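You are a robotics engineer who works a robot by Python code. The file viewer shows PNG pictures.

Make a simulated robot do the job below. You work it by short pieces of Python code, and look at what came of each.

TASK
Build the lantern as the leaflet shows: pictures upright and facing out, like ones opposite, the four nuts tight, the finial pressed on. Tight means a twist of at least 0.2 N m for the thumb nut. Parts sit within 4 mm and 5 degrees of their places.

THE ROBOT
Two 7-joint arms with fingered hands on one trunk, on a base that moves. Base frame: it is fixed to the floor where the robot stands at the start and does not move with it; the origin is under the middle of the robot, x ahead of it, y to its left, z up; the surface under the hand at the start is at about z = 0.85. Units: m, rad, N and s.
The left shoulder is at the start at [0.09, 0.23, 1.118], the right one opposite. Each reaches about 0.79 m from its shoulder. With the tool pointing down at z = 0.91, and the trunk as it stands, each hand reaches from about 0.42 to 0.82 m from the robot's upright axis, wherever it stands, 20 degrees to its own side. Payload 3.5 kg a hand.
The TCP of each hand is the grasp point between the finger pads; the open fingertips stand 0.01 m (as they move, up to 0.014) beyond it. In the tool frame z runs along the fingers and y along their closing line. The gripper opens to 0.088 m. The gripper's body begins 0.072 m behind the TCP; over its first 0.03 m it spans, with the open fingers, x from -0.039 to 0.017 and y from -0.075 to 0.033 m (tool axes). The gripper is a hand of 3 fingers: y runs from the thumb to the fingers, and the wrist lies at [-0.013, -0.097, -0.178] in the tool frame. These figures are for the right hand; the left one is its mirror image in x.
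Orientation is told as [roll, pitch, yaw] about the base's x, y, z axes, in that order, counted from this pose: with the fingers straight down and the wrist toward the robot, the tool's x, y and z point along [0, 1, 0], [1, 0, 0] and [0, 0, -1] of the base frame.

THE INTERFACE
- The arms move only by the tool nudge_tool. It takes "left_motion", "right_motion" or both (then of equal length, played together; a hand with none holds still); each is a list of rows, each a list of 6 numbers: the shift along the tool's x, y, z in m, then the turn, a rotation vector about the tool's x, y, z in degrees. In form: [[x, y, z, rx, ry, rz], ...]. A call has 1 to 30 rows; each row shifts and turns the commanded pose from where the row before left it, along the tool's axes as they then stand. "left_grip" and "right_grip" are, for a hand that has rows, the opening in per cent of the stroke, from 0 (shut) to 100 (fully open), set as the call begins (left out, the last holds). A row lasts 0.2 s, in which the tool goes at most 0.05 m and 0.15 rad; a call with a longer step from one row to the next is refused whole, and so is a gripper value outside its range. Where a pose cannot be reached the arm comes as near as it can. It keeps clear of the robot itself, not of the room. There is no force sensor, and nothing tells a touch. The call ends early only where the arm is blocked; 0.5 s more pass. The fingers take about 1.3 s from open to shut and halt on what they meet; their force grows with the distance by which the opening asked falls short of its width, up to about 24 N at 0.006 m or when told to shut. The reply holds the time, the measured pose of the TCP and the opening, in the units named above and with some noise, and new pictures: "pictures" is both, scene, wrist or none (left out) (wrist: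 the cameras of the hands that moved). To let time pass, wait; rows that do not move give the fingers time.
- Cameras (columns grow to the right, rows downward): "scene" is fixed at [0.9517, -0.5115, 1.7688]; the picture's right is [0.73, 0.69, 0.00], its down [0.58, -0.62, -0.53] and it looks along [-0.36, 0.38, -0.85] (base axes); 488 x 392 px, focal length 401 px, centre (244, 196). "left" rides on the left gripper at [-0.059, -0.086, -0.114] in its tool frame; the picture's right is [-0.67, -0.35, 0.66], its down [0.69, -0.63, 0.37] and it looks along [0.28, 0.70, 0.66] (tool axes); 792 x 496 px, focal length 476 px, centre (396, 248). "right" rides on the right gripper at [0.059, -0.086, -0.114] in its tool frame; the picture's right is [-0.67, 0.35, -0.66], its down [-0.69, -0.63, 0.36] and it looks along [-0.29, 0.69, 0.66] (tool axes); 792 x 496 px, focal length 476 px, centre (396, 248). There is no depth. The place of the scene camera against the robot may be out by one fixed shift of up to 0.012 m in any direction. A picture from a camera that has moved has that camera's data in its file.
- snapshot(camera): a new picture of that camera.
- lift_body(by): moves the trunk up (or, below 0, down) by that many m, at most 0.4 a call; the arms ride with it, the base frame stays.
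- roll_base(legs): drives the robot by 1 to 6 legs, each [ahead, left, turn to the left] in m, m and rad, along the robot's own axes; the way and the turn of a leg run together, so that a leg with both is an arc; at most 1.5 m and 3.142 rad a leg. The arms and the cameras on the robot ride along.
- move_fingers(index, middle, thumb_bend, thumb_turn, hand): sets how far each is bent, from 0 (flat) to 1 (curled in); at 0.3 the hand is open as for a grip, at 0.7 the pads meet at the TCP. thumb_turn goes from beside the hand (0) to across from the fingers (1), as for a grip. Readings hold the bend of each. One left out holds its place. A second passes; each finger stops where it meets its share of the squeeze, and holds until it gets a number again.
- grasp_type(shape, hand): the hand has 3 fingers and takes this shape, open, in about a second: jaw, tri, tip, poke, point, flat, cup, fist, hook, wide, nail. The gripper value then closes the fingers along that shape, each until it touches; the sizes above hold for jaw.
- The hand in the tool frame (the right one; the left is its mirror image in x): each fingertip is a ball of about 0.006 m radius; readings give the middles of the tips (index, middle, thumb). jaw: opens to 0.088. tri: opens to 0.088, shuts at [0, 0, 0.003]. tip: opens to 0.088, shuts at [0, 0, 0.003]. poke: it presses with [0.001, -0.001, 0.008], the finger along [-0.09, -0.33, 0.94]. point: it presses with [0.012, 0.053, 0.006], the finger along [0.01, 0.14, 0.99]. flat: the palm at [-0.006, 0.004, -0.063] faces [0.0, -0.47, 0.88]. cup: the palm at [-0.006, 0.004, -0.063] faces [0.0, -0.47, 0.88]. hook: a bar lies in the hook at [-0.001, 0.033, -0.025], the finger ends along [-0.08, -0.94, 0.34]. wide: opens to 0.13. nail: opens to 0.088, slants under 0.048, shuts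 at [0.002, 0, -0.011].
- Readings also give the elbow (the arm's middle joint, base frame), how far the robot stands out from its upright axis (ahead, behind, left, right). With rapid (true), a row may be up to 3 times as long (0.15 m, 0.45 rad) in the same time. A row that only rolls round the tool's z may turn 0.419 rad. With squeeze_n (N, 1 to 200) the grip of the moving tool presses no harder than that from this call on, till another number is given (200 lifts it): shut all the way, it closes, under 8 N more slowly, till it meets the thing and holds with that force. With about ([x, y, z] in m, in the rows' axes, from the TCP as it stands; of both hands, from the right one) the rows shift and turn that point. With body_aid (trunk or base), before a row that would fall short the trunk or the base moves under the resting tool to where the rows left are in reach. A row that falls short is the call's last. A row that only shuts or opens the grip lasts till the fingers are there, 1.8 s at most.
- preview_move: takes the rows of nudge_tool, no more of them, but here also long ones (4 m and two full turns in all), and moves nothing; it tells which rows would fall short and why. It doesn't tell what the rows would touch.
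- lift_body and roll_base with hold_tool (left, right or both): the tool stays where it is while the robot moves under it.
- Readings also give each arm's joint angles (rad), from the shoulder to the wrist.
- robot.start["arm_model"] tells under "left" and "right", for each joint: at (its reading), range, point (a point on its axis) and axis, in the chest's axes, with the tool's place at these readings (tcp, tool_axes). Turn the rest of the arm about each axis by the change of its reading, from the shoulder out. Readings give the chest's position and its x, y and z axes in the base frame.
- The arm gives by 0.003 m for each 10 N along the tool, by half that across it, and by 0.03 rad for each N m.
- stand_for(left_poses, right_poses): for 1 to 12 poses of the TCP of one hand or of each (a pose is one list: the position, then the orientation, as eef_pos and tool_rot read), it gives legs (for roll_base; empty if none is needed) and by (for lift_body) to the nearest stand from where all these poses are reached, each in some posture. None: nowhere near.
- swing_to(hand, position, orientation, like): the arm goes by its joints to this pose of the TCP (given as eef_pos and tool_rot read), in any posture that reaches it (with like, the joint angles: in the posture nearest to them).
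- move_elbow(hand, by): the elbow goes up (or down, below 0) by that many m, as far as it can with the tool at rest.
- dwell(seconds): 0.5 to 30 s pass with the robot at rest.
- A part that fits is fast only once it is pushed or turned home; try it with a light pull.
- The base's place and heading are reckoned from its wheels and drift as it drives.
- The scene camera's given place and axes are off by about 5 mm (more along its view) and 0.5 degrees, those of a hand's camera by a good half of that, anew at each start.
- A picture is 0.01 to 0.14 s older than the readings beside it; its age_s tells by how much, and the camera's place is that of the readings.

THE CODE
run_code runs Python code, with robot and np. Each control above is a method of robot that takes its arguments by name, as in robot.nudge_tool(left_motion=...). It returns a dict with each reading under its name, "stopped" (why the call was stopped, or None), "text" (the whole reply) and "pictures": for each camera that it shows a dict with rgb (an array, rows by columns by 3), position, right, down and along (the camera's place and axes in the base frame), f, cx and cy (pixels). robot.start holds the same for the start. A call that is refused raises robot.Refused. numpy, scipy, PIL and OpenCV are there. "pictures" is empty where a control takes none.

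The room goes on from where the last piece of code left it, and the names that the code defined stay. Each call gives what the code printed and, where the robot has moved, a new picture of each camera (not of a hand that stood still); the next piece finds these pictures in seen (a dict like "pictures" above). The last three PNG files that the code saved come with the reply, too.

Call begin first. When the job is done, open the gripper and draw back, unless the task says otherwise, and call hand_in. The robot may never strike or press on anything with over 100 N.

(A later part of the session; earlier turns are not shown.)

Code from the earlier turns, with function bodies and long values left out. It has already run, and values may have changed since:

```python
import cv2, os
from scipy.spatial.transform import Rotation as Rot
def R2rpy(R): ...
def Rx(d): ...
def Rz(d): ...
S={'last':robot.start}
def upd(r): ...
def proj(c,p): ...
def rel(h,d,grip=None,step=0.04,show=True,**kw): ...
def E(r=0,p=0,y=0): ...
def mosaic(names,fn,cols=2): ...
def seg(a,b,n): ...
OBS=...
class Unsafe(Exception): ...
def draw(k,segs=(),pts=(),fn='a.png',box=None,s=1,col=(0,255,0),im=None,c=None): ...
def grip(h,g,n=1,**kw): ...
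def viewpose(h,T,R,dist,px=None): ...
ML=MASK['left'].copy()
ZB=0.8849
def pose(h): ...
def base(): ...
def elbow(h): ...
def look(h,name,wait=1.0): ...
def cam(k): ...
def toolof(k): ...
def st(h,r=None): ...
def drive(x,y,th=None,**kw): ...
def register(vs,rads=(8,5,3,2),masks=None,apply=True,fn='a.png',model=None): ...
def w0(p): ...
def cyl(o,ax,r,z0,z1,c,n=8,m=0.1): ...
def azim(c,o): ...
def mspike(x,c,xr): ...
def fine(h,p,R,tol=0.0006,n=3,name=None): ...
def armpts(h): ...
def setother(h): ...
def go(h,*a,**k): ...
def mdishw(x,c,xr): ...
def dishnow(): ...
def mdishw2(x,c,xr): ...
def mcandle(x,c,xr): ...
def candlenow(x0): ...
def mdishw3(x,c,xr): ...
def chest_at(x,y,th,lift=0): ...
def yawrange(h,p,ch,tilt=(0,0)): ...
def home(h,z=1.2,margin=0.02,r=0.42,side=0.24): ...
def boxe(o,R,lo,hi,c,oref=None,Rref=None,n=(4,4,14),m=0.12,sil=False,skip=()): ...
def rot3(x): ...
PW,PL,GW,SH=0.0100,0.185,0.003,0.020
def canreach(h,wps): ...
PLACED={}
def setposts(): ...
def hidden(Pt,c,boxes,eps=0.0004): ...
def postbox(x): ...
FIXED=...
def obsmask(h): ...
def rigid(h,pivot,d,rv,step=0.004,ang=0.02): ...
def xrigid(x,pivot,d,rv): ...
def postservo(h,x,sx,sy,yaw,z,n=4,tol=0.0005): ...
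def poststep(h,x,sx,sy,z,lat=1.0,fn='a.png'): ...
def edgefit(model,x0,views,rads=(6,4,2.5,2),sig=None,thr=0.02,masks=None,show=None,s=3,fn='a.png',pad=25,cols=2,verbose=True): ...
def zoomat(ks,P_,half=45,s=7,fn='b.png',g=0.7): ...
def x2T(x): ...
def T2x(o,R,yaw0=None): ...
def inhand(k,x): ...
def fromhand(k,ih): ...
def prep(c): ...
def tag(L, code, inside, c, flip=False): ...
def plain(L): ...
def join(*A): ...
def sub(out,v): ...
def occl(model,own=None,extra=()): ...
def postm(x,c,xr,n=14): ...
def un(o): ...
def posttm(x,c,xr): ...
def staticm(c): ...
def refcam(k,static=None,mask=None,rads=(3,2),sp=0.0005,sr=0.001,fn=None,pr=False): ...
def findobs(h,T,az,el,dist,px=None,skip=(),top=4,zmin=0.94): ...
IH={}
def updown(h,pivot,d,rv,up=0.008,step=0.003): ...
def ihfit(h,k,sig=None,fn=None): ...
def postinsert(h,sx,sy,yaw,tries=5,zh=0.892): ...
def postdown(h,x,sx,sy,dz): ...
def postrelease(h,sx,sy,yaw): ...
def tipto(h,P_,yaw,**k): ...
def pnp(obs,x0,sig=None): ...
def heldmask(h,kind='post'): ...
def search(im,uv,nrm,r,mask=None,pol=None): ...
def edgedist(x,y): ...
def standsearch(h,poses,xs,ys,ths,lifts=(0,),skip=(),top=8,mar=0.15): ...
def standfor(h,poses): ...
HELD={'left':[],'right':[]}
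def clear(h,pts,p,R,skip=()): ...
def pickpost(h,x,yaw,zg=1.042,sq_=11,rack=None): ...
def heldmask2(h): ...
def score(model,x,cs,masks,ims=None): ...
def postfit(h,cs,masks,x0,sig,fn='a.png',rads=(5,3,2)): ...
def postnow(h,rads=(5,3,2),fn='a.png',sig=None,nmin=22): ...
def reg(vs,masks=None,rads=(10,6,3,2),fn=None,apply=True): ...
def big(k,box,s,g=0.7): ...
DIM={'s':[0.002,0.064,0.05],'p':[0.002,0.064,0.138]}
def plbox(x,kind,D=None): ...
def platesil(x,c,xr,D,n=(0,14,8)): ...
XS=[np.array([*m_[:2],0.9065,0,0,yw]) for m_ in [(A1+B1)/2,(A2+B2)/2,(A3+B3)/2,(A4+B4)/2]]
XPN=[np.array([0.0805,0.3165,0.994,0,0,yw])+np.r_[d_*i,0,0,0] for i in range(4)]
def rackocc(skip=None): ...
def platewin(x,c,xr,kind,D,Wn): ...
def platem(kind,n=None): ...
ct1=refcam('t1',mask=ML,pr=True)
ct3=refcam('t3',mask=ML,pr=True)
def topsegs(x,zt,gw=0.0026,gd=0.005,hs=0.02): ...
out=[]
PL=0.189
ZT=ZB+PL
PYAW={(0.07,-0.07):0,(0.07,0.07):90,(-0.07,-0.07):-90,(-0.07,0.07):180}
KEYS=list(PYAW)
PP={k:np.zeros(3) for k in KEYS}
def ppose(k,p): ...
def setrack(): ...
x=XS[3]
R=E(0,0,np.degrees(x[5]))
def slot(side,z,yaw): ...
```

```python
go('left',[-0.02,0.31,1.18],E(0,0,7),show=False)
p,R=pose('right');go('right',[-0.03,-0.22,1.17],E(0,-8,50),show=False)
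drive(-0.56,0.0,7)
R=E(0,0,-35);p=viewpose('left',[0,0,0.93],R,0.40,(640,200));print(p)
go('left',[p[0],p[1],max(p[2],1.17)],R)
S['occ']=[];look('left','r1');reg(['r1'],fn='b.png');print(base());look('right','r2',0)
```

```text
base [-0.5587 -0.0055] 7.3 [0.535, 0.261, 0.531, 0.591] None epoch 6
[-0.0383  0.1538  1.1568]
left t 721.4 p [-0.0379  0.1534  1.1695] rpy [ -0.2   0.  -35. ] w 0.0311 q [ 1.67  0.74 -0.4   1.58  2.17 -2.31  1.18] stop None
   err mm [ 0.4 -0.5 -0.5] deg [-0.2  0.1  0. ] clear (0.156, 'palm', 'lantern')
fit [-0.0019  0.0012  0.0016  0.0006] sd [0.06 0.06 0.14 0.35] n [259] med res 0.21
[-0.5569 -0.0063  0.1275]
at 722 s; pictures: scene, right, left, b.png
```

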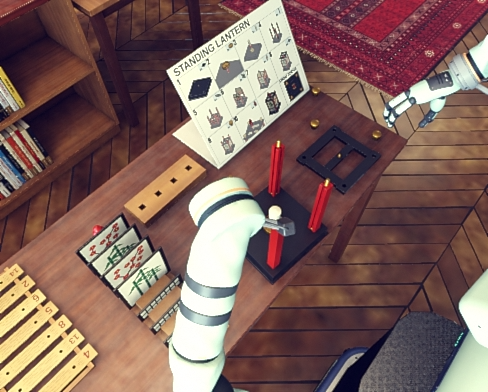

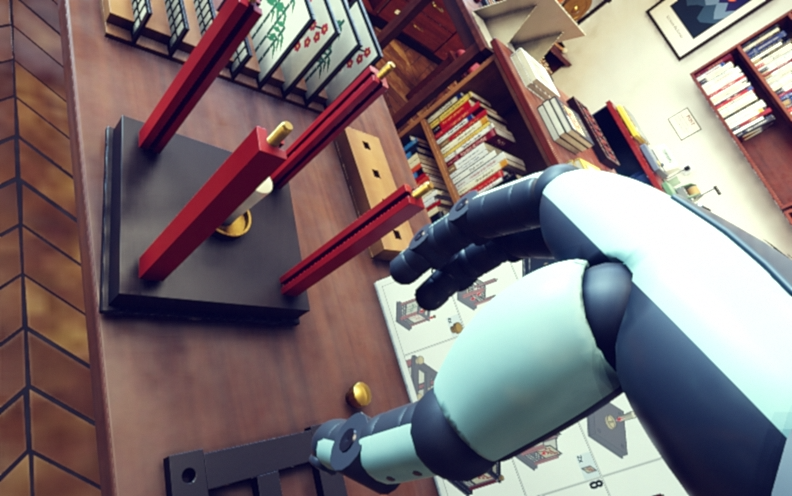

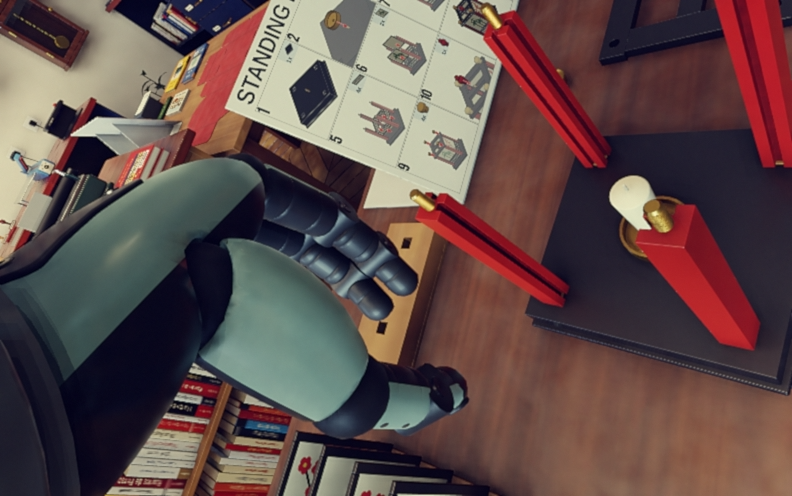

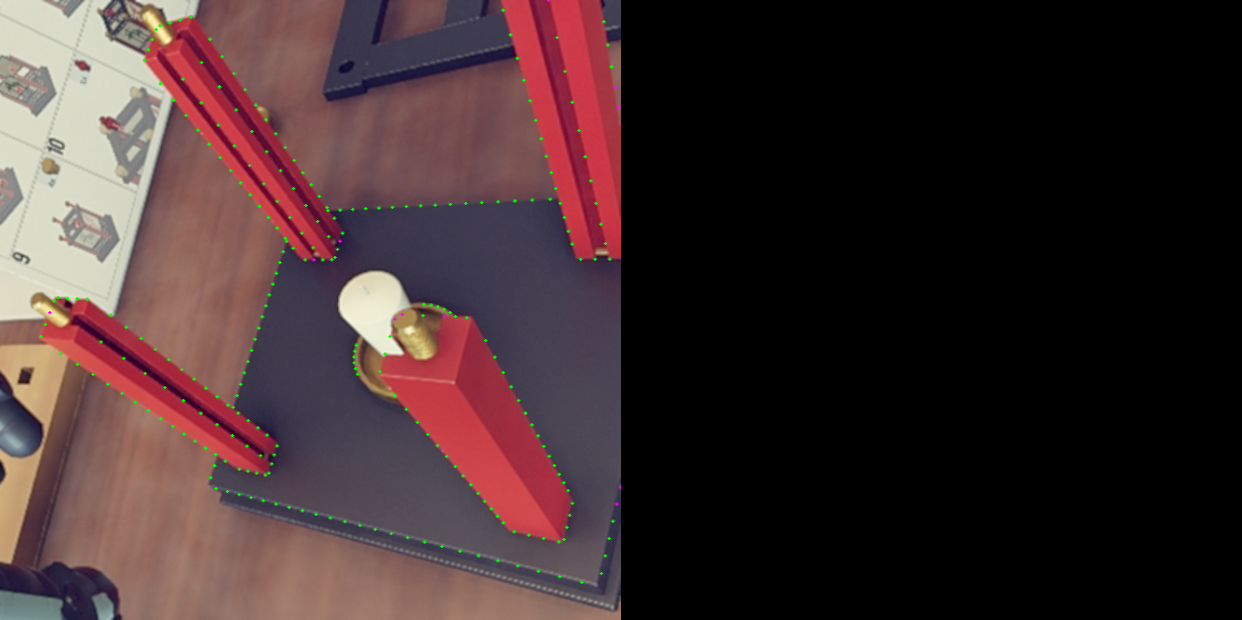

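```python
print(elbow('left'))
upd(robot.move_elbow(hand='left',by=0.12));st('left');print(elbow('left'))
def handmask(h,op=0):
    m=np.ones((496,792),np.uint8)*255
    pl=np.array([(0,270),(150,160),(245,145),(330,190),(400,240),(442,290),(445,330),(475,365),(470,410),(420,440),(375,436),(330,448),(290,425),(200,390),(130,496),(0,496)])
    if h=='right': pl=np.stack([791-pl[:,0],pl[:,1]+9],1)
    cv2.fillPoly(m,[pl],0);return m
def pickplate(h,kind,i,depth=0.015,sq_=12,op=35,pitch=0,dy=0.0):
    L=XS if kind=='s' else XPN;x=L[i];R=E(0,0,np.degrees(x[5]))@Rot.from_rotvec([np.radians(pitch),0,0]).as_matrix()
    off=np.array([-0.001 if h=='right' else 0.001,0,0]);sk=('strips','panels')
    G=lambda x:x[:3]+rot3(x[3:6])@[0,dy,-depth]-R@off
    g=G(x);go(h,np.r_[g[:2],max(x[2]+0.12,1.06)],R,grip=op,show=False);go(h,g+[0,0,depth+0.025],R,skip=sk,show=False)
    fit=lambda k,x,fn=None:edgefit(occl(platem(kind),None,rackocc((kind,i))),x,[k],rads=(5,3,2),sig=[.002,.002,.0005,.003,.01,.01],masks=[handmask(h)],fn=fn,s=4,verbose=False)
    look(h,'pp0');xm=fit('pp0',x);p,Rt=toolof('pp0');d=G(xm)-p;print('  seen',xm[:3],'shift',(d*1000).round(1),S['n'],S['res'].round(2))
    if S['n'][0]<25 or np.linalg.norm(d[:2])>0.008: raise Unsafe('poor fit')
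    rel(h,[d[0],d[1],d[2]*0.3],show=False,step=0.006);rel(h,[0,0,G(xm)[2]-pose(h)[0][2]],step=0.006,show=False)
    look(h,'pp1');xm=fit('pp1',xm);o,Ri=inhand('pp1',xm);print('  in hand before closing',(o*1000).round(1),S['n'])
    grip(h,0,squeeze_n=sq_);upd(robot.dwell(seconds=0.8));print(S['last'][h+'_fingertips'],S['last'][h+'_grip_width'])
    look(h,'pp2',0);xm=fit('pp2',xm,'a.png');IH[h]=inhand('pp2',xm);print('  in hand',(IH[h][0]*1000).round(1),np.degrees(xm[3:6]).round(1))
    L[i]=None;setrack();S['kind']=kind
pickplate('left','s',3)
```

```text
[-0.2239  0.3728  1.1318]
left t 723.8 p [-0.0362  0.1522  1.1698] rpy [ -0.2   0.  -35. ] w 0.0312 q [ 2.11  1.11 -1.23  1.6   2.28 -1.51  0.76] stop None
[-0.2913  0.4205  1.2497]
  seen [-0.0827  0.2976  0.9068] shift [  1.8   1.7 -39.9] [56] 0.2
  in hand before closing [ -0.8  -0.3 -13.5] [44]
left t 733.1 p [-0.0818  0.3003  0.8935] rpy [0.  0.1 6.2] w 0.0001 q [ 1.67  1.45 -1.59  2.2   1.27 -1.19  1.69] stop None
[[-0.0052, 0.0031, 0.0034], [0.0077, 0.0047, 0.0034], [-0.0005, -0.0088, 0.0015]] 0.0001
  in hand [ -1.2  -3.1 -14.3] [ 0.2 -2.4  6.4]
at 734 s; pictures: scene, left, a.png
```

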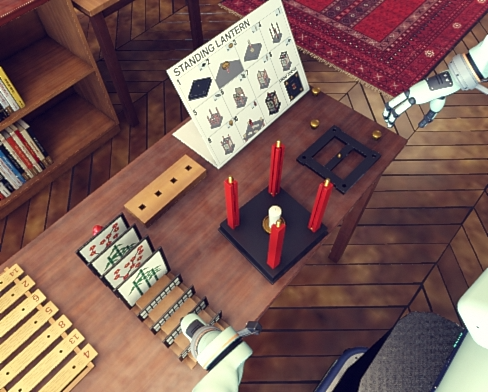

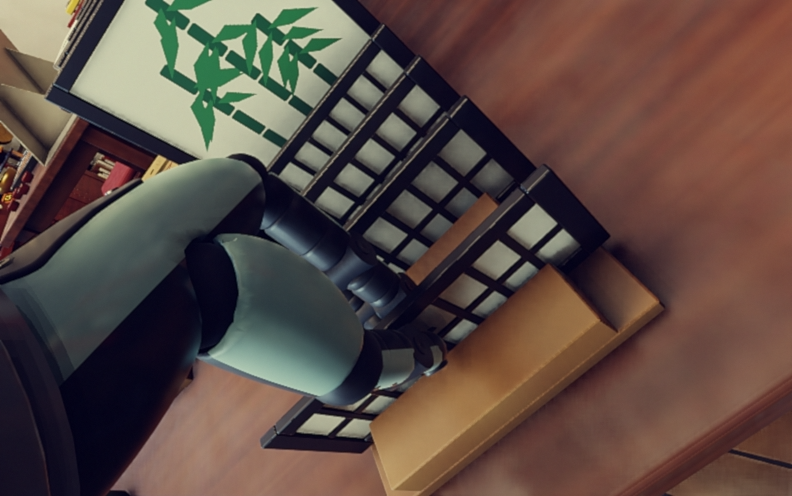

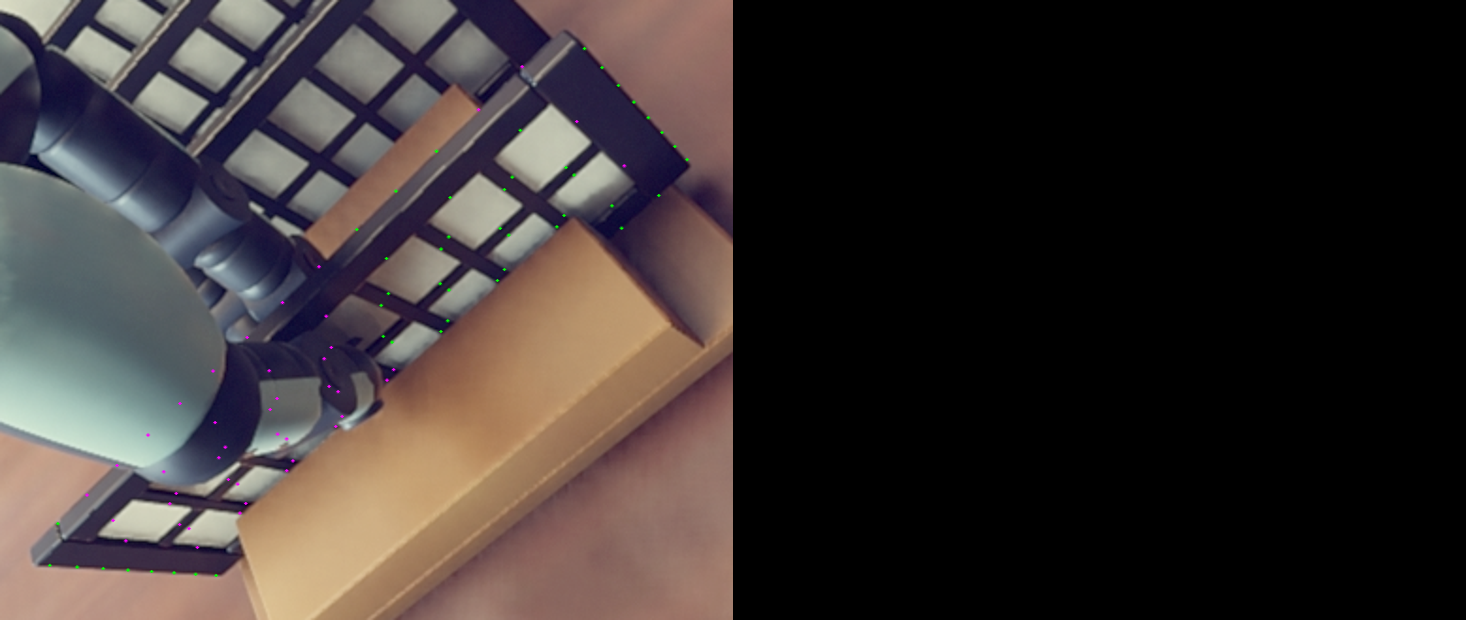

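```python
rel('left',[0,0,0.03],step=0.004)
rel('left',[0,0,0.05],step=0.012,show=False)
def pinchmask(h):
    m=np.ones((496,792),np.uint8)*255
    pl=np.array([(0,270),(150,160),(245,145),(330,205),(385,255),(422,285),(418,312),(445,330),(453,370),(420,385),(385,397),(338,413),(290,400),(200,368),(130,496),(0,496)])
    if h=='right': pl=np.stack([791-pl[:,0],pl[:,1]+9],1)
    cv2.fillPoly(m,[pl],0);return m
def handfit(h,k='pa',fn='a.png',wait=1.0,sig=[.002,.002,.002,.03,.08,.04],rads=(6,4,3,2,2)):
    look(h,k,wait);x0=fromhand(k,IH[h]);kind=S['kind']
    x=edgefit(platem(kind),x0,[k],rads=rads,sig=sig,masks=[pinchmask(h)],fn=fn,s=4,verbose=False);IH[h]=inhand(k,x)
    print('  in hand',(IH[h][0]*1000).round(1),'rot',np.degrees(x[3:6]).round(1),S['n'],S['res'].round(2),S['last'][h+'_fingertips']);return x
x=handfit('left')
```

```text
left t 735.7 p [-0.0825  0.3     0.9232] rpy [0.  0.1 6.2] w 0.0001 q [ 1.74  1.49 -1.56  2.21  1.38 -1.23  1.65] stop None
   moved mm [-1.  -0.3 29.7]
  in hand [ -0.9  -2.7 -14.3] rot [-0.3 -2.1  6.3] [14] 0.11 [[-0.007, 0.0007, 0.0034], [0.0104, 0.0045, 0.0035], [-0.0006, -0.0087, 0.0034]]
at 738 s; pictures: scene, left, a.png
```

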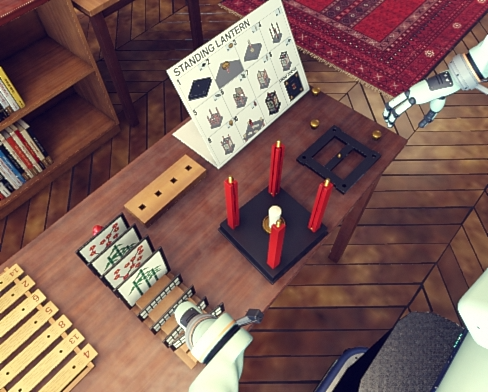

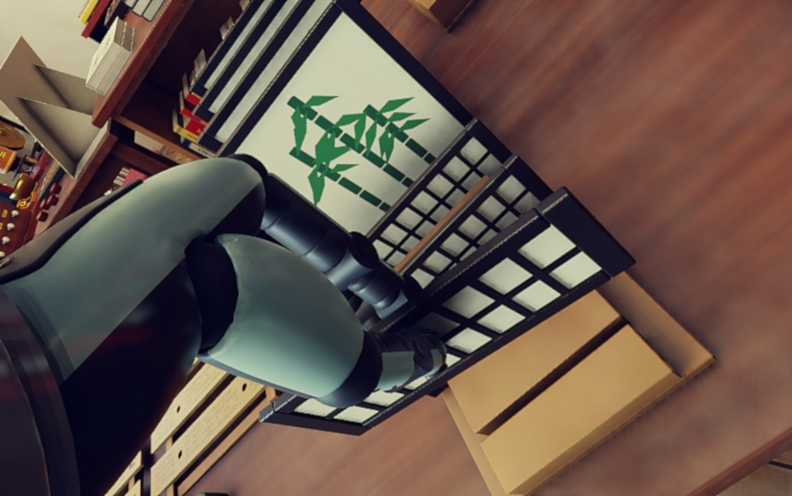

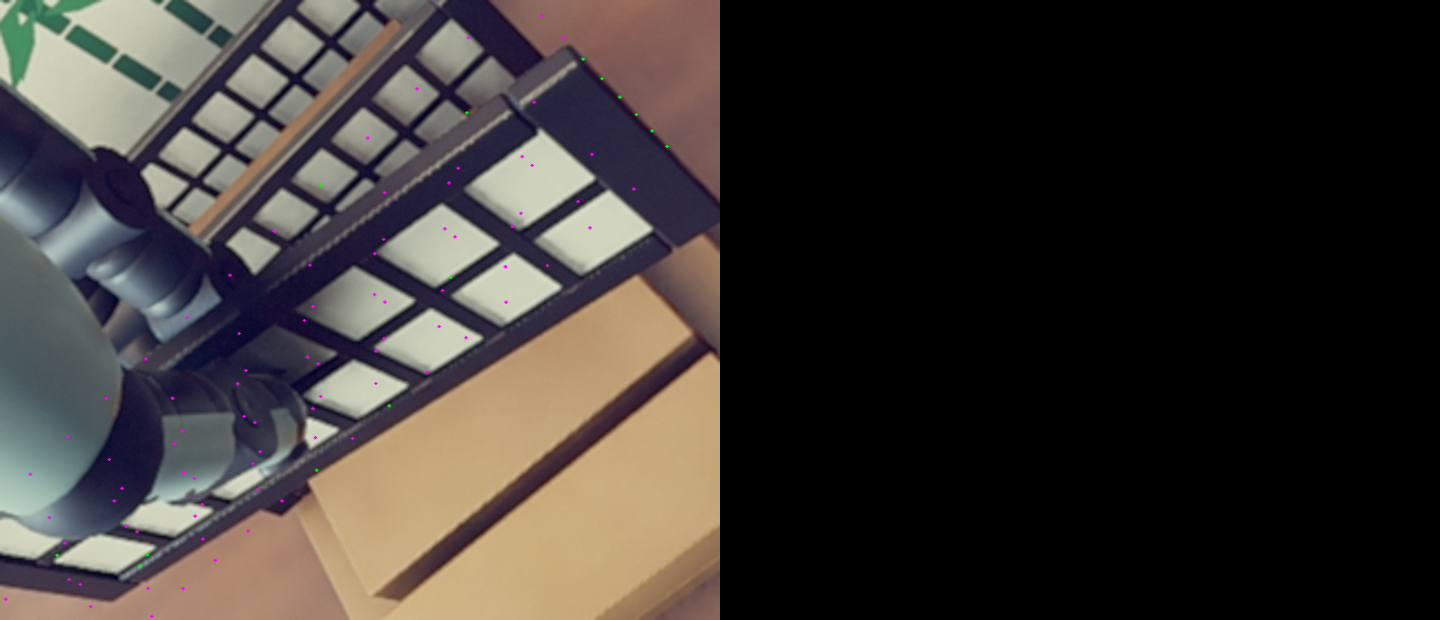

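```python
print({k:v for k,v in S['last'].items() if k.startswith('left')})
def coarse(model,x0,cs,ms,piv,yaws,tilts,rolls=(0,)):
    ims=[prep(c) for c in cs];best=(-1e9,None);R=rot3(x0[3:6])
    for a in yaws:
        for b in tilts:
            for g_ in rolls:
                x=xrigid(x0,piv,np.zeros(3),R@np.radians([g_,b,a]));s_=score(model,x,cs,ms,ims)
                if s_>best[0]:best=(s_,x,(a,b,g_))
    return best
def handfit(h,k='pa',fn='a.png',wait=1.0,sig=[.002,.002,.002,.03,.08,.04],rads=(6,4,3,2,2),wide=False):
    if wait is not None: look(h,k,wait)
    x0=fromhand(k,IH[h]);kind=S['kind'];m=platem(kind);ms=[pinchmask(h)]
    if wide:
        piv=x0[:3]-rot3(x0[3:6])[:,2]*0.017
        b=coarse(m,x0,[cam(k)],ms,piv,np.arange(-18,18.1,1.5),np.arange(-10,10.1,2.));x0=b[1];print('  coarse',b[0],b[2])
    x=edgefit(m,x0,[k],rads=rads,sig=sig,masks=ms,fn=fn,s=4,verbose=False);IH[h]=inhand(k,x)
    print('  in hand',(IH[h][0]*1000).round(1),'rot',np.degrees(x[3:6]).round(1),S['n'],S['res'].round(2),S['last'][h+'_fingertips']);return x
x=handfit('left',wide=True)
```

```text
{'left_eef_pos': [0.7014, -0.4498, 0.9706], 'left_tool_rot': [0.0, 0.001, -3.12], 'left_grip_width': 0.0001, 'left_shape': 'jaw', 'left_bend': [0.7, 0.7, 0.68, 1.0], 'left_fingertips': [[-0.007, 0.0007, 0.0034], [0.0104, 0.0045, 0.0035], [-0.0006, -0.0087, 0.0034]], 'left_joint angles': [1.834, 1.522, -1.513, 2.196, 1.564, -1.302, 1.574], 'left_elbow': [0.9804, -0.6797, 1.192]}
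  coarse 2.387059535098546 (np.float64(-3.0), np.float64(8.0), 0)
  in hand [ -2.1  -1.  -14.4] rot [-2.6  5.   1.6] [76] 0.12 [[-0.0097, 0.0026, 0.0042], [0.0099, 0.0054, 0.0043], [-0.001, -0.0072, 0.0026]]
at 739 s; pictures: scene, a.png
```

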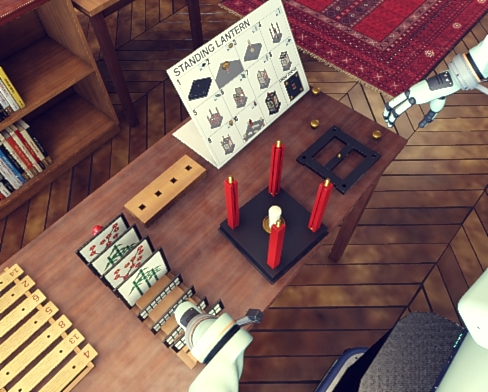

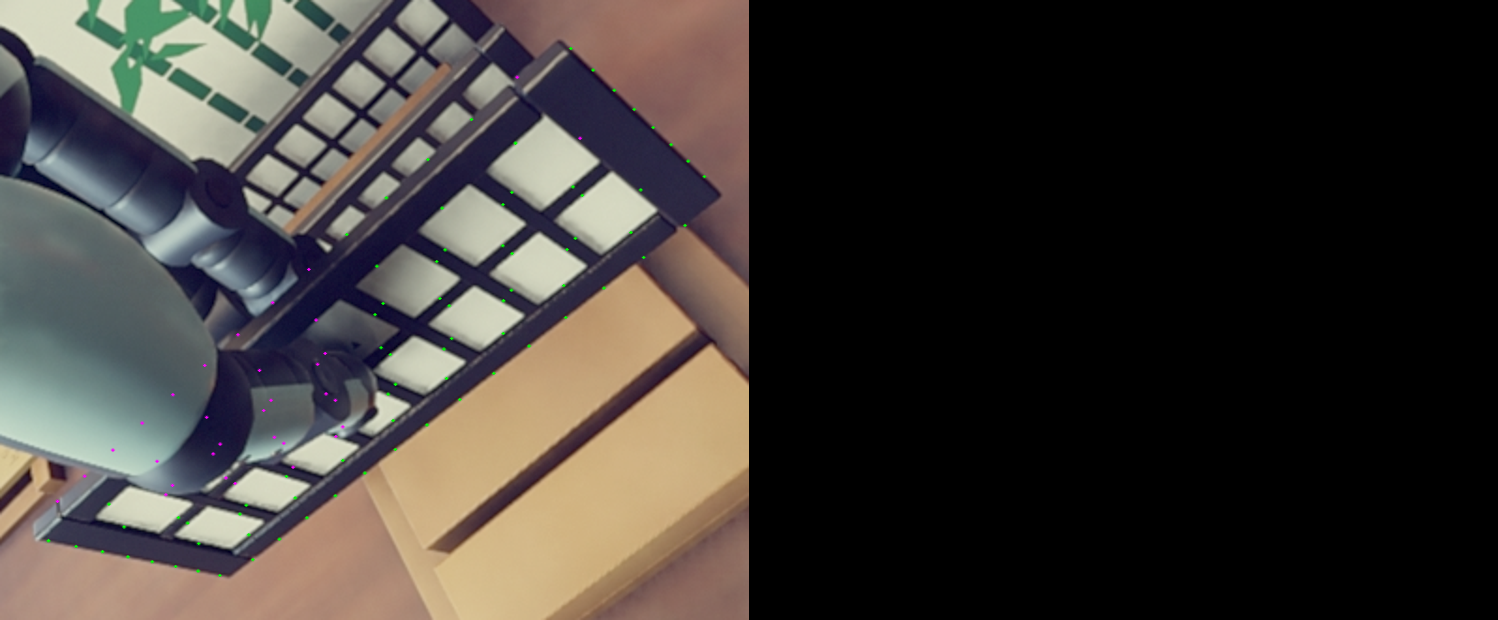

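```python
for i in range(4):
    x=handfit('left',wait=1.0,rads=(8,5,3,2,2));print(S['last']['left_bend'])
```

```text
in hand [ -1.9  -1.5 -14.7] rot [-3.1  4.1  0.9] [78] 0.11 [[-0.0087, 0.0016, 0.0026], [0.0095, 0.0041, 0.0035], [-0.001, -0.0072, 0.0026]]
[0.7, 0.7, 0.69, 1.0]
  in hand [ -1.5   0.8 -13.6] rot [0.1 3.1 5.6] [43] 0.36 [[-0.0047, 0.0035, 0.0039], [0.0092, 0.0036, 0.0026], [-0.001, -0.0072, 0.0026]]
[0.7, 0.71, 0.69, 1.0]
  in hand [ -1.7  -2.3 -14.4] rot [0.9 1.8 6.2] [79] 0.1 [[-0.004, 0.003, 0.0031], [0.0092, 0.0036, 0.0026], [-0.001, -0.0072, 0.0026]]
[0.69, 0.71, 0.69, 1.0]
  in hand [ -1.6  -2.5 -14.3] rot [ 2.   0.9 10.3] [79] 0.12 [[-0.004, 0.003, 0.0031], [0.0095, 0.0026, 0.0031], [-0.0007, -0.0085, 0.0025]]
[0.69, 0.71, 0.69, 1.0]
at 743 s; pictures: scene, a.png
```

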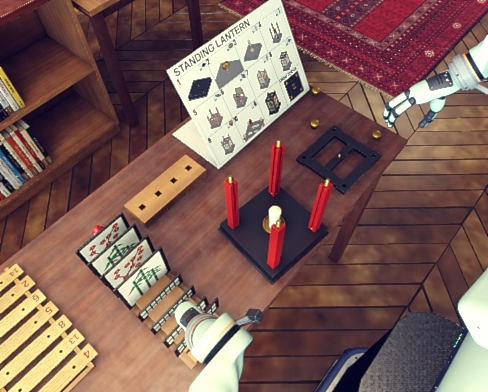

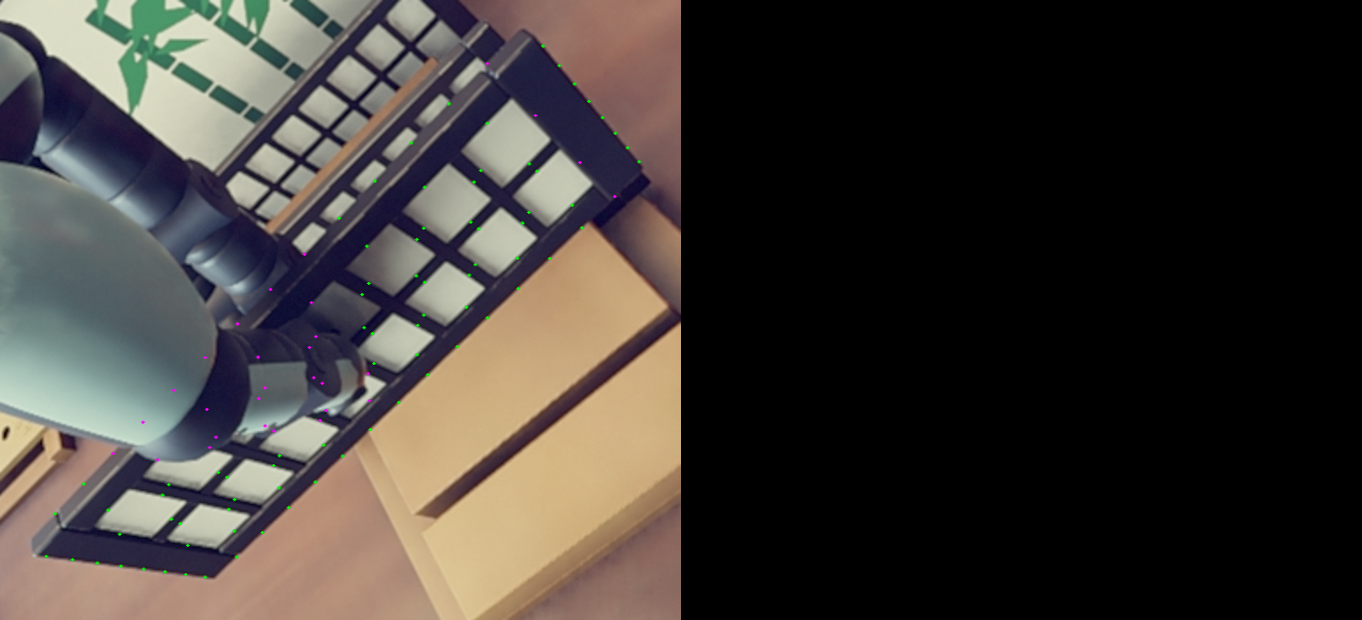

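```python
grip('left',0,squeeze_n=6)
for i in range(5):
    x=handfit('left',wait=1.0,rads=(8,5,3,2,2),wide=(i==0));print(S['last']['left_bend'],S['last']['left_grip_width'])
```

```text
left t 743.8 p [-0.0822  0.2997  0.9706] rpy [0.  0.1 6.2] w 0.0001 q [ 1.83  1.52 -1.51  2.2   1.56 -1.3   1.57] stop None
  coarse 3.044527210318966 (np.float64(-10.5), np.float64(2.0), 0)
  in hand [ -0.7  -2.4 -14.3] rot [-0.4  2.5 -1.6] [73] 0.13 [[-0.0047, 0.0015, 0.0039], [0.0091, 0.0046, 0.0032], [0.0007, -0.0089, 0.0035]]
[0.7, 0.7, 0.68, 1.0] 0.0001
  in hand [ -0.7  -2.4 -14.5] rot [-0.5  2.6 -1.4] [72] 0.15 [[-0.0047, 0.0015, 0.0039], [0.0091, 0.0046, 0.0032], [0.0003, -0.009, 0.0027]]
[0.69, 0.7, 0.68, 1.0] 0.0001
  in hand [ -1.3  -2.2 -14.7] rot [0.1 3.2 1.5] [73] 0.12 [[-0.0051, 0.0034, 0.0039], [0.0088, 0.0038, 0.0026], [-0.0007, -0.0086, 0.0018]]
[0.69, 0.7, 0.68, 1.0] 0.0001
  in hand [ -1.3  -2.2 -14.7] rot [0.1 3.3 1.5] [73] 0.13 [[-0.0051, 0.0034, 0.0039], [0.0088, 0.0038, 0.0026], [-0.0007, -0.0086, 0.0018]]
[0.69, 0.7, 0.68, 1.0] 0.0001
  in hand [ -1.4  -2.1 -14.7] rot [0.1 3.3 1.5] [73] 0.12 [[-0.0051, 0.0034, 0.0039], [0.0088, 0.0038, 0.0026], [-0.0007, -0.0086, 0.0018]]
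[0.69, 0.7, 0.68, 1.0] 0.0001
at 749 s; pictures: scene, a.png
```

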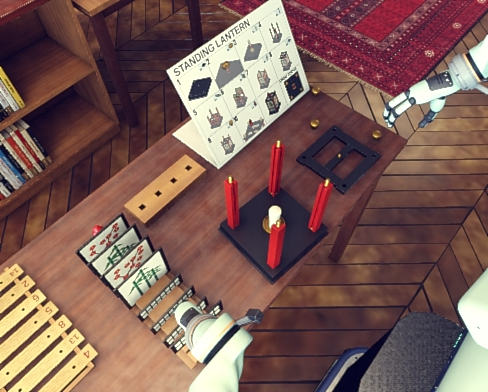

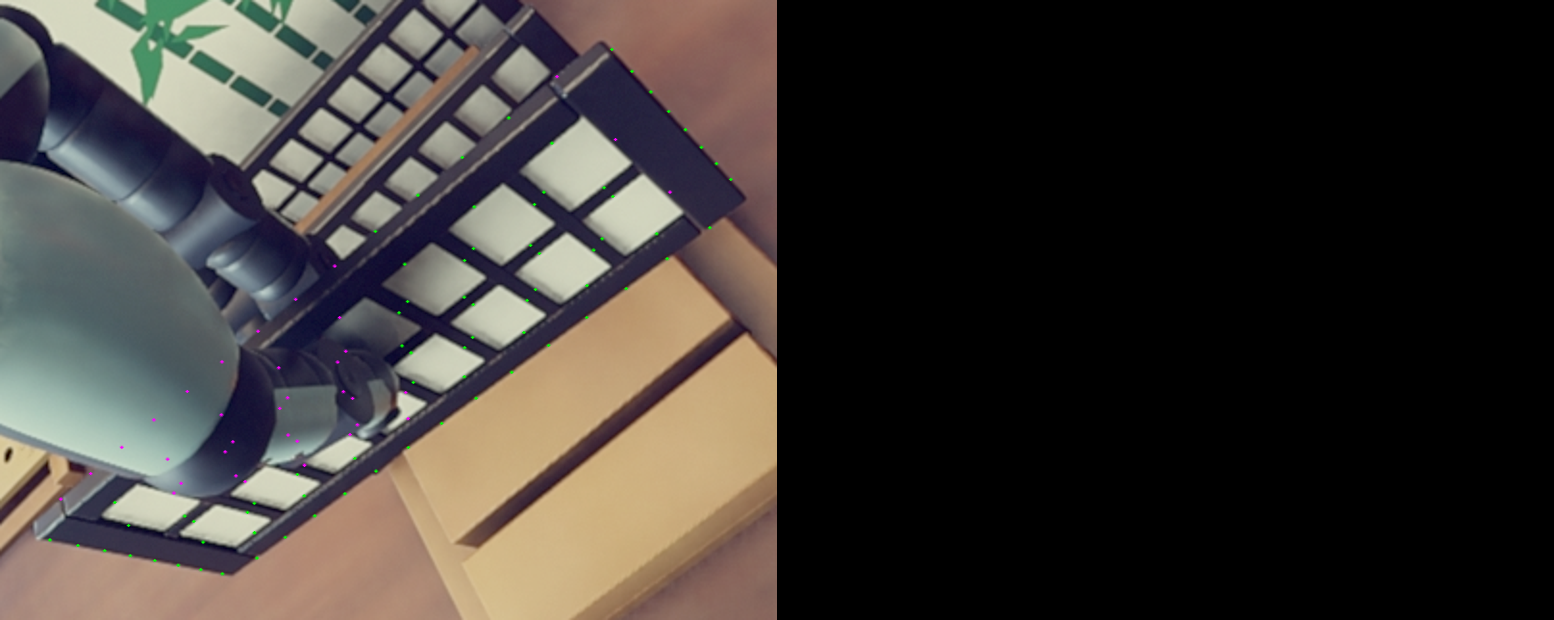

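```python
def setheld(h):
    o,Ri=IH[h];H=DIM[S['kind']][2]
    HELD[h]=[(o+Ri@[0,-0.06,-z],o+Ri@[0,0.06,-z],0.004) for z in np.linspace(0.002,H-0.002,3 if H<0.1 else 6)]
def plateto(h,P_,yaw,roll=0,**k):
    # bottom-centre of the plate to P_
    o,Ri=IH[h];Rp=Rz(yaw)@Rx(roll);Rt=Rp@Ri.T;t=o-Ri[:,2]*DIM[S['kind']][2];return go(h,np.array(P_)-Rt@t,Rt,**k)
setheld('left');p,R=pose('left')
go('left',[p[0],p[1]-0.02,1.15],R,step=0.02,show=False,skip=('strips',))
plateto('left',[-0.07,0,1.115],0,step=0.02,ang=0.06)
for i in range(2): x=handfit('left',wait=1.0,rads=(8,5,3,2,2))
for az in (-110,-90,-70):
    print(az);res=findobs('right',[-0.07,0,1.07],az,35,0.28,top=3)
```

```text
Traceback (most recent call last):
  File "code136", line 9, in <module>
    plateto('left',[-0.07,0,1.115],0,step=0.02,ang=0.06)
    ~~~~~~~^^^^^^^^^^^^^^^^^^^^^^^^^^^^^^^^^^^^^^^^^^^^^
  File "code136", line 6, in plateto
    o,Ri=IH[h];Rp=Rz(yaw)@Rx(roll);Rt=Rp@Ri.T;t=o-Ri[:,2]*DIM[S['kind']][2];return go(h,np.array(P_)-Rt@t,Rt,**k)
                                                                                   ~~^^^^^^^^^^^^^^^^^^^^^^^^^^^^
  File "code56", line 21, in go
    setother(h);return _go(h,*a,**k)
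                       ~~~^^^^^^^^^^
  File "code18", line 75, in go
    if w[0]<margin: raise Unsafe('clearance %s'%(w,))
                    ^^^^^^^^^^^^^^^^^^^^^^^^^^^^^^^^^
Unsafe: clearance (0.018, 'held', 'lantern')
at 752 s; pictures: scene, left
```

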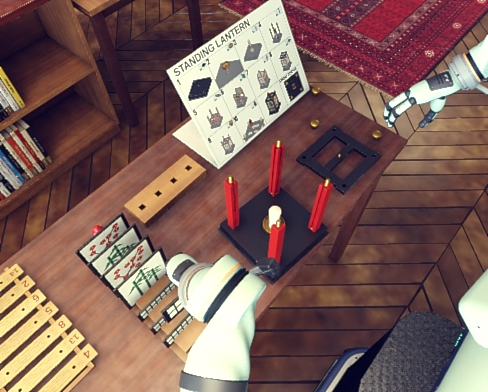

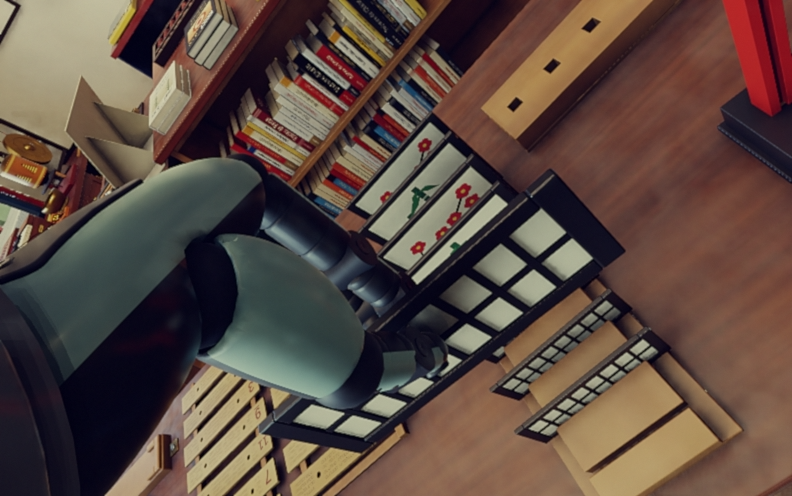

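```python
x=handfit('left',wait=0.5,rads=(8,5,3,2,2),wide=True)
plateto('left',[-0.07,0,1.12],0,step=0.02,ang=0.06,margin=0.012)
for i in range(3): x=handfit('left',wait=1.0,rads=(8,5,3,2,2),wide=(i==0))
for az in (-110,-90,-70):
    print(az);res=findobs('right',[-0.07,0,1.07],az,35,0.28,top=3)
```

```text
coarse 4.849332842924191 (np.float64(1.5), np.float64(0.0), 0)
  in hand [ -1.6  -1.9 -14.6] rot [0.3 3.5 2.9] [69] 0.17 [[-0.0051, 0.0034, 0.0039], [0.0088, 0.0038, 0.0026], [-0.0007, -0.0086, 0.0018]]
left t 756.6 p [-0.0672 -0.0009  1.1525] rpy [-0.4 -3.1  3.4] w 0.0001 q [ 2.45  0.68 -1.48  1.64  2.11 -1.7   1.96] stop None
   err mm [ 0.2 -2.5 -2.4] deg [0.3 0.3 0.1] clear (0.022, 'held', 'lantern')
  coarse 2.922011322518633 (np.float64(-1.5), np.float64(0.0), 0)
  in hand [ -2.5  -3.8 -16.2] rot [-0.  -1.8 -0.7] [65] 0.23 [[-0.0051, 0.0034, 0.0039], [0.0088, 0.0038, 0.0026], [0.0004, -0.009, 0.0017]]
  in hand [ -2.5  -3.7 -16. ] rot [ 0.1 -1.7 -0.7] [65] 0.21 [[-0.0051, 0.0034, 0.0039], [0.0088, 0.0038, 0.0026], [0.0004, -0.009, 0.0017]]
  in hand [ -2.5  -3.9 -16.2] rot [-0.  -1.8 -0.8] [64] 0.19 [[-0.0051, 0.0034, 0.0039], [0.0088, 0.0038, 0.0026], [0.0004, -0.009, 0.0017]]
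-110
1.63 [-0.048 -0.156  1.129] [ 18. -15.  40.] (152, 170) (0.113, 'cam', 'other') 0.075
1.62 [-0.039 -0.147  1.146] [  7. -20.  53.] (152, 170) (0.113, 'cam', 'other') 0.08
1.61 [-0.062 -0.162  1.115] [29. -8. 30.] (152, 170) (0.113, 'cam', 'other') 0.072
-90
1.52 [-0.034 -0.162  1.097] [42.  7. 35.] (152, 170) (0.127, 'palm', 'lantern') 0.075
1.48 [-0.005 -0.143  1.121] [ 0. -3. 86.] (312, 90) (0.115, 'palm', 'lantern') 0.062
1.48 [ 0.01  -0.124  1.152] [  2. -21.  77.] (152, 170) (0.127, 'palm', 'other') 0.074
-70
1.37 [-0.005 -0.151  1.091] [58. 41.  6.] (92, 400) (0.13, 'palm', 'lantern') 0.071
1.29 [-0.024 -0.157  1.091] [52. 52. -8.] (92, 400) (0.147, 'palm', 'lantern') 0.076
1.19 [-0.024 -0.141  1.099] [66. 40. 24.] (172, 300) (0.114, 'palm', 'lantern') 0.066
at 760 s; pictures: scene, left, a.png
```

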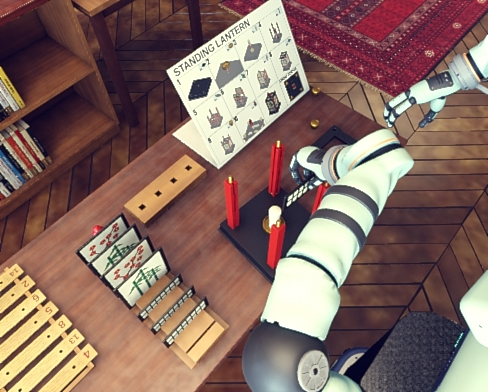

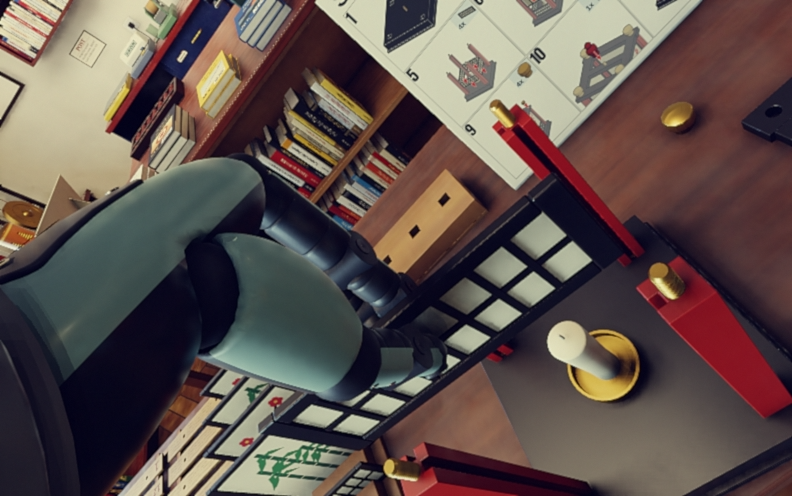

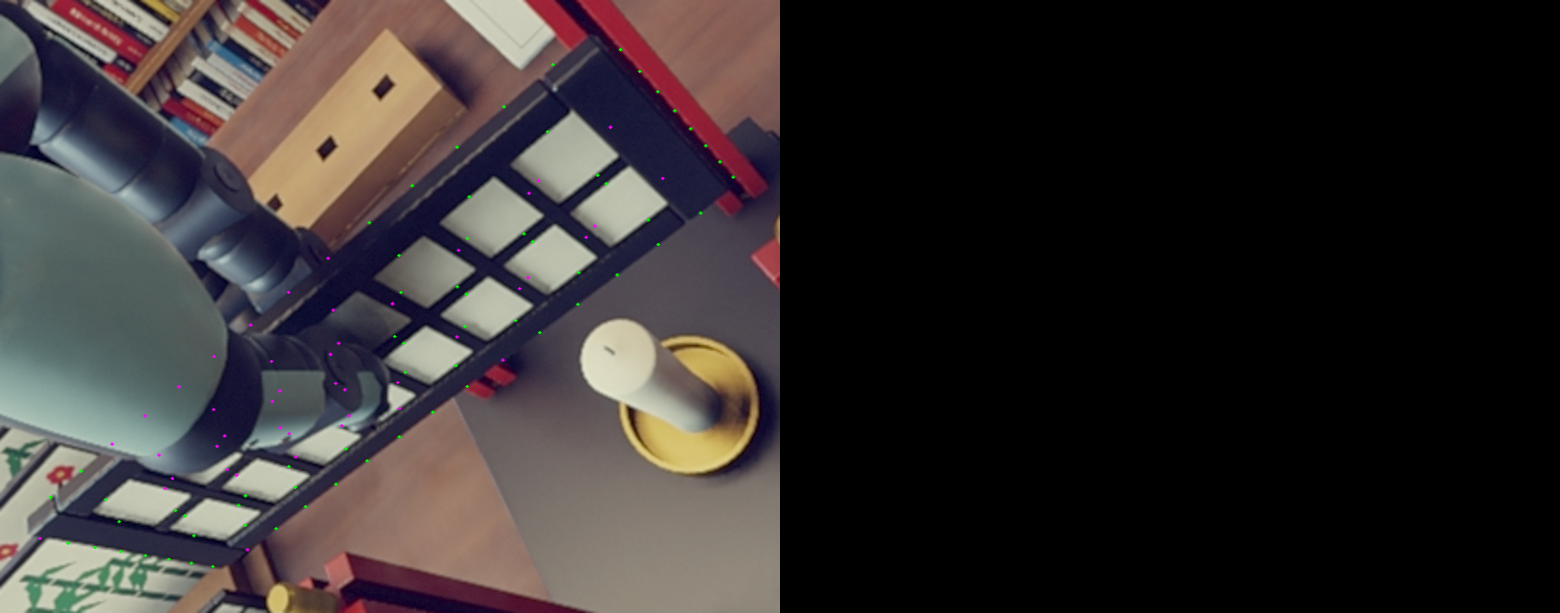

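```python
res=findobs('right',[-0.07,-0.01,1.07],-100,33,0.29,px=(152,170),top=6)
r_=[r for r in res if abs(np.degrees(R2rpy(r[2]))[0])<25][0]
go('right',r_[1],r_[2]);OBSP={'N':(r_[1],r_[2])}
look('left','pa');look('right','pb',0)
```

```text
1.63 [-0.033 -0.177  1.117] [ 28. -11.  41.] (152, 170) (0.153, 'cam', 'other') 0.089
1.63 [-0.049 -0.182  1.104] [37. -2. 32.] (152, 170) (0.153, 'cam', 'other') 0.092
1.6 [-0.022 -0.168  1.133] [ 17. -17.  52.] (152, 170) (0.153, 'cam', 'other') 0.087
1.57 [-0.067 -0.185  1.095] [45.  8. 24.] (152, 170) (0.153, 'palm', 'lantern') 0.091
1.56 [-0.015 -0.158  1.15 ] [  5. -22.  65.] (152, 170) (0.149, 'palm', 'other') 0.094
1.51 [-0.014 -0.147  1.167] [ -8. -24.  78.] (152, 170) (0.131, 'palm', 'other') 0.094
right t 761.5 p [-0.0214 -0.1662  1.1326] rpy [ 17.4 -17.4  52.2] w 0.0542 q [ 1.8   1.66 -1.25  1.78  2.74 -1.07 -0.01] stop None
   err mm [ 0.4  2.3 -0.2] deg [-0.1  0.  -0. ] clear (0.144, 'palm', 'other')
at 763 s; pictures: scene, right
```

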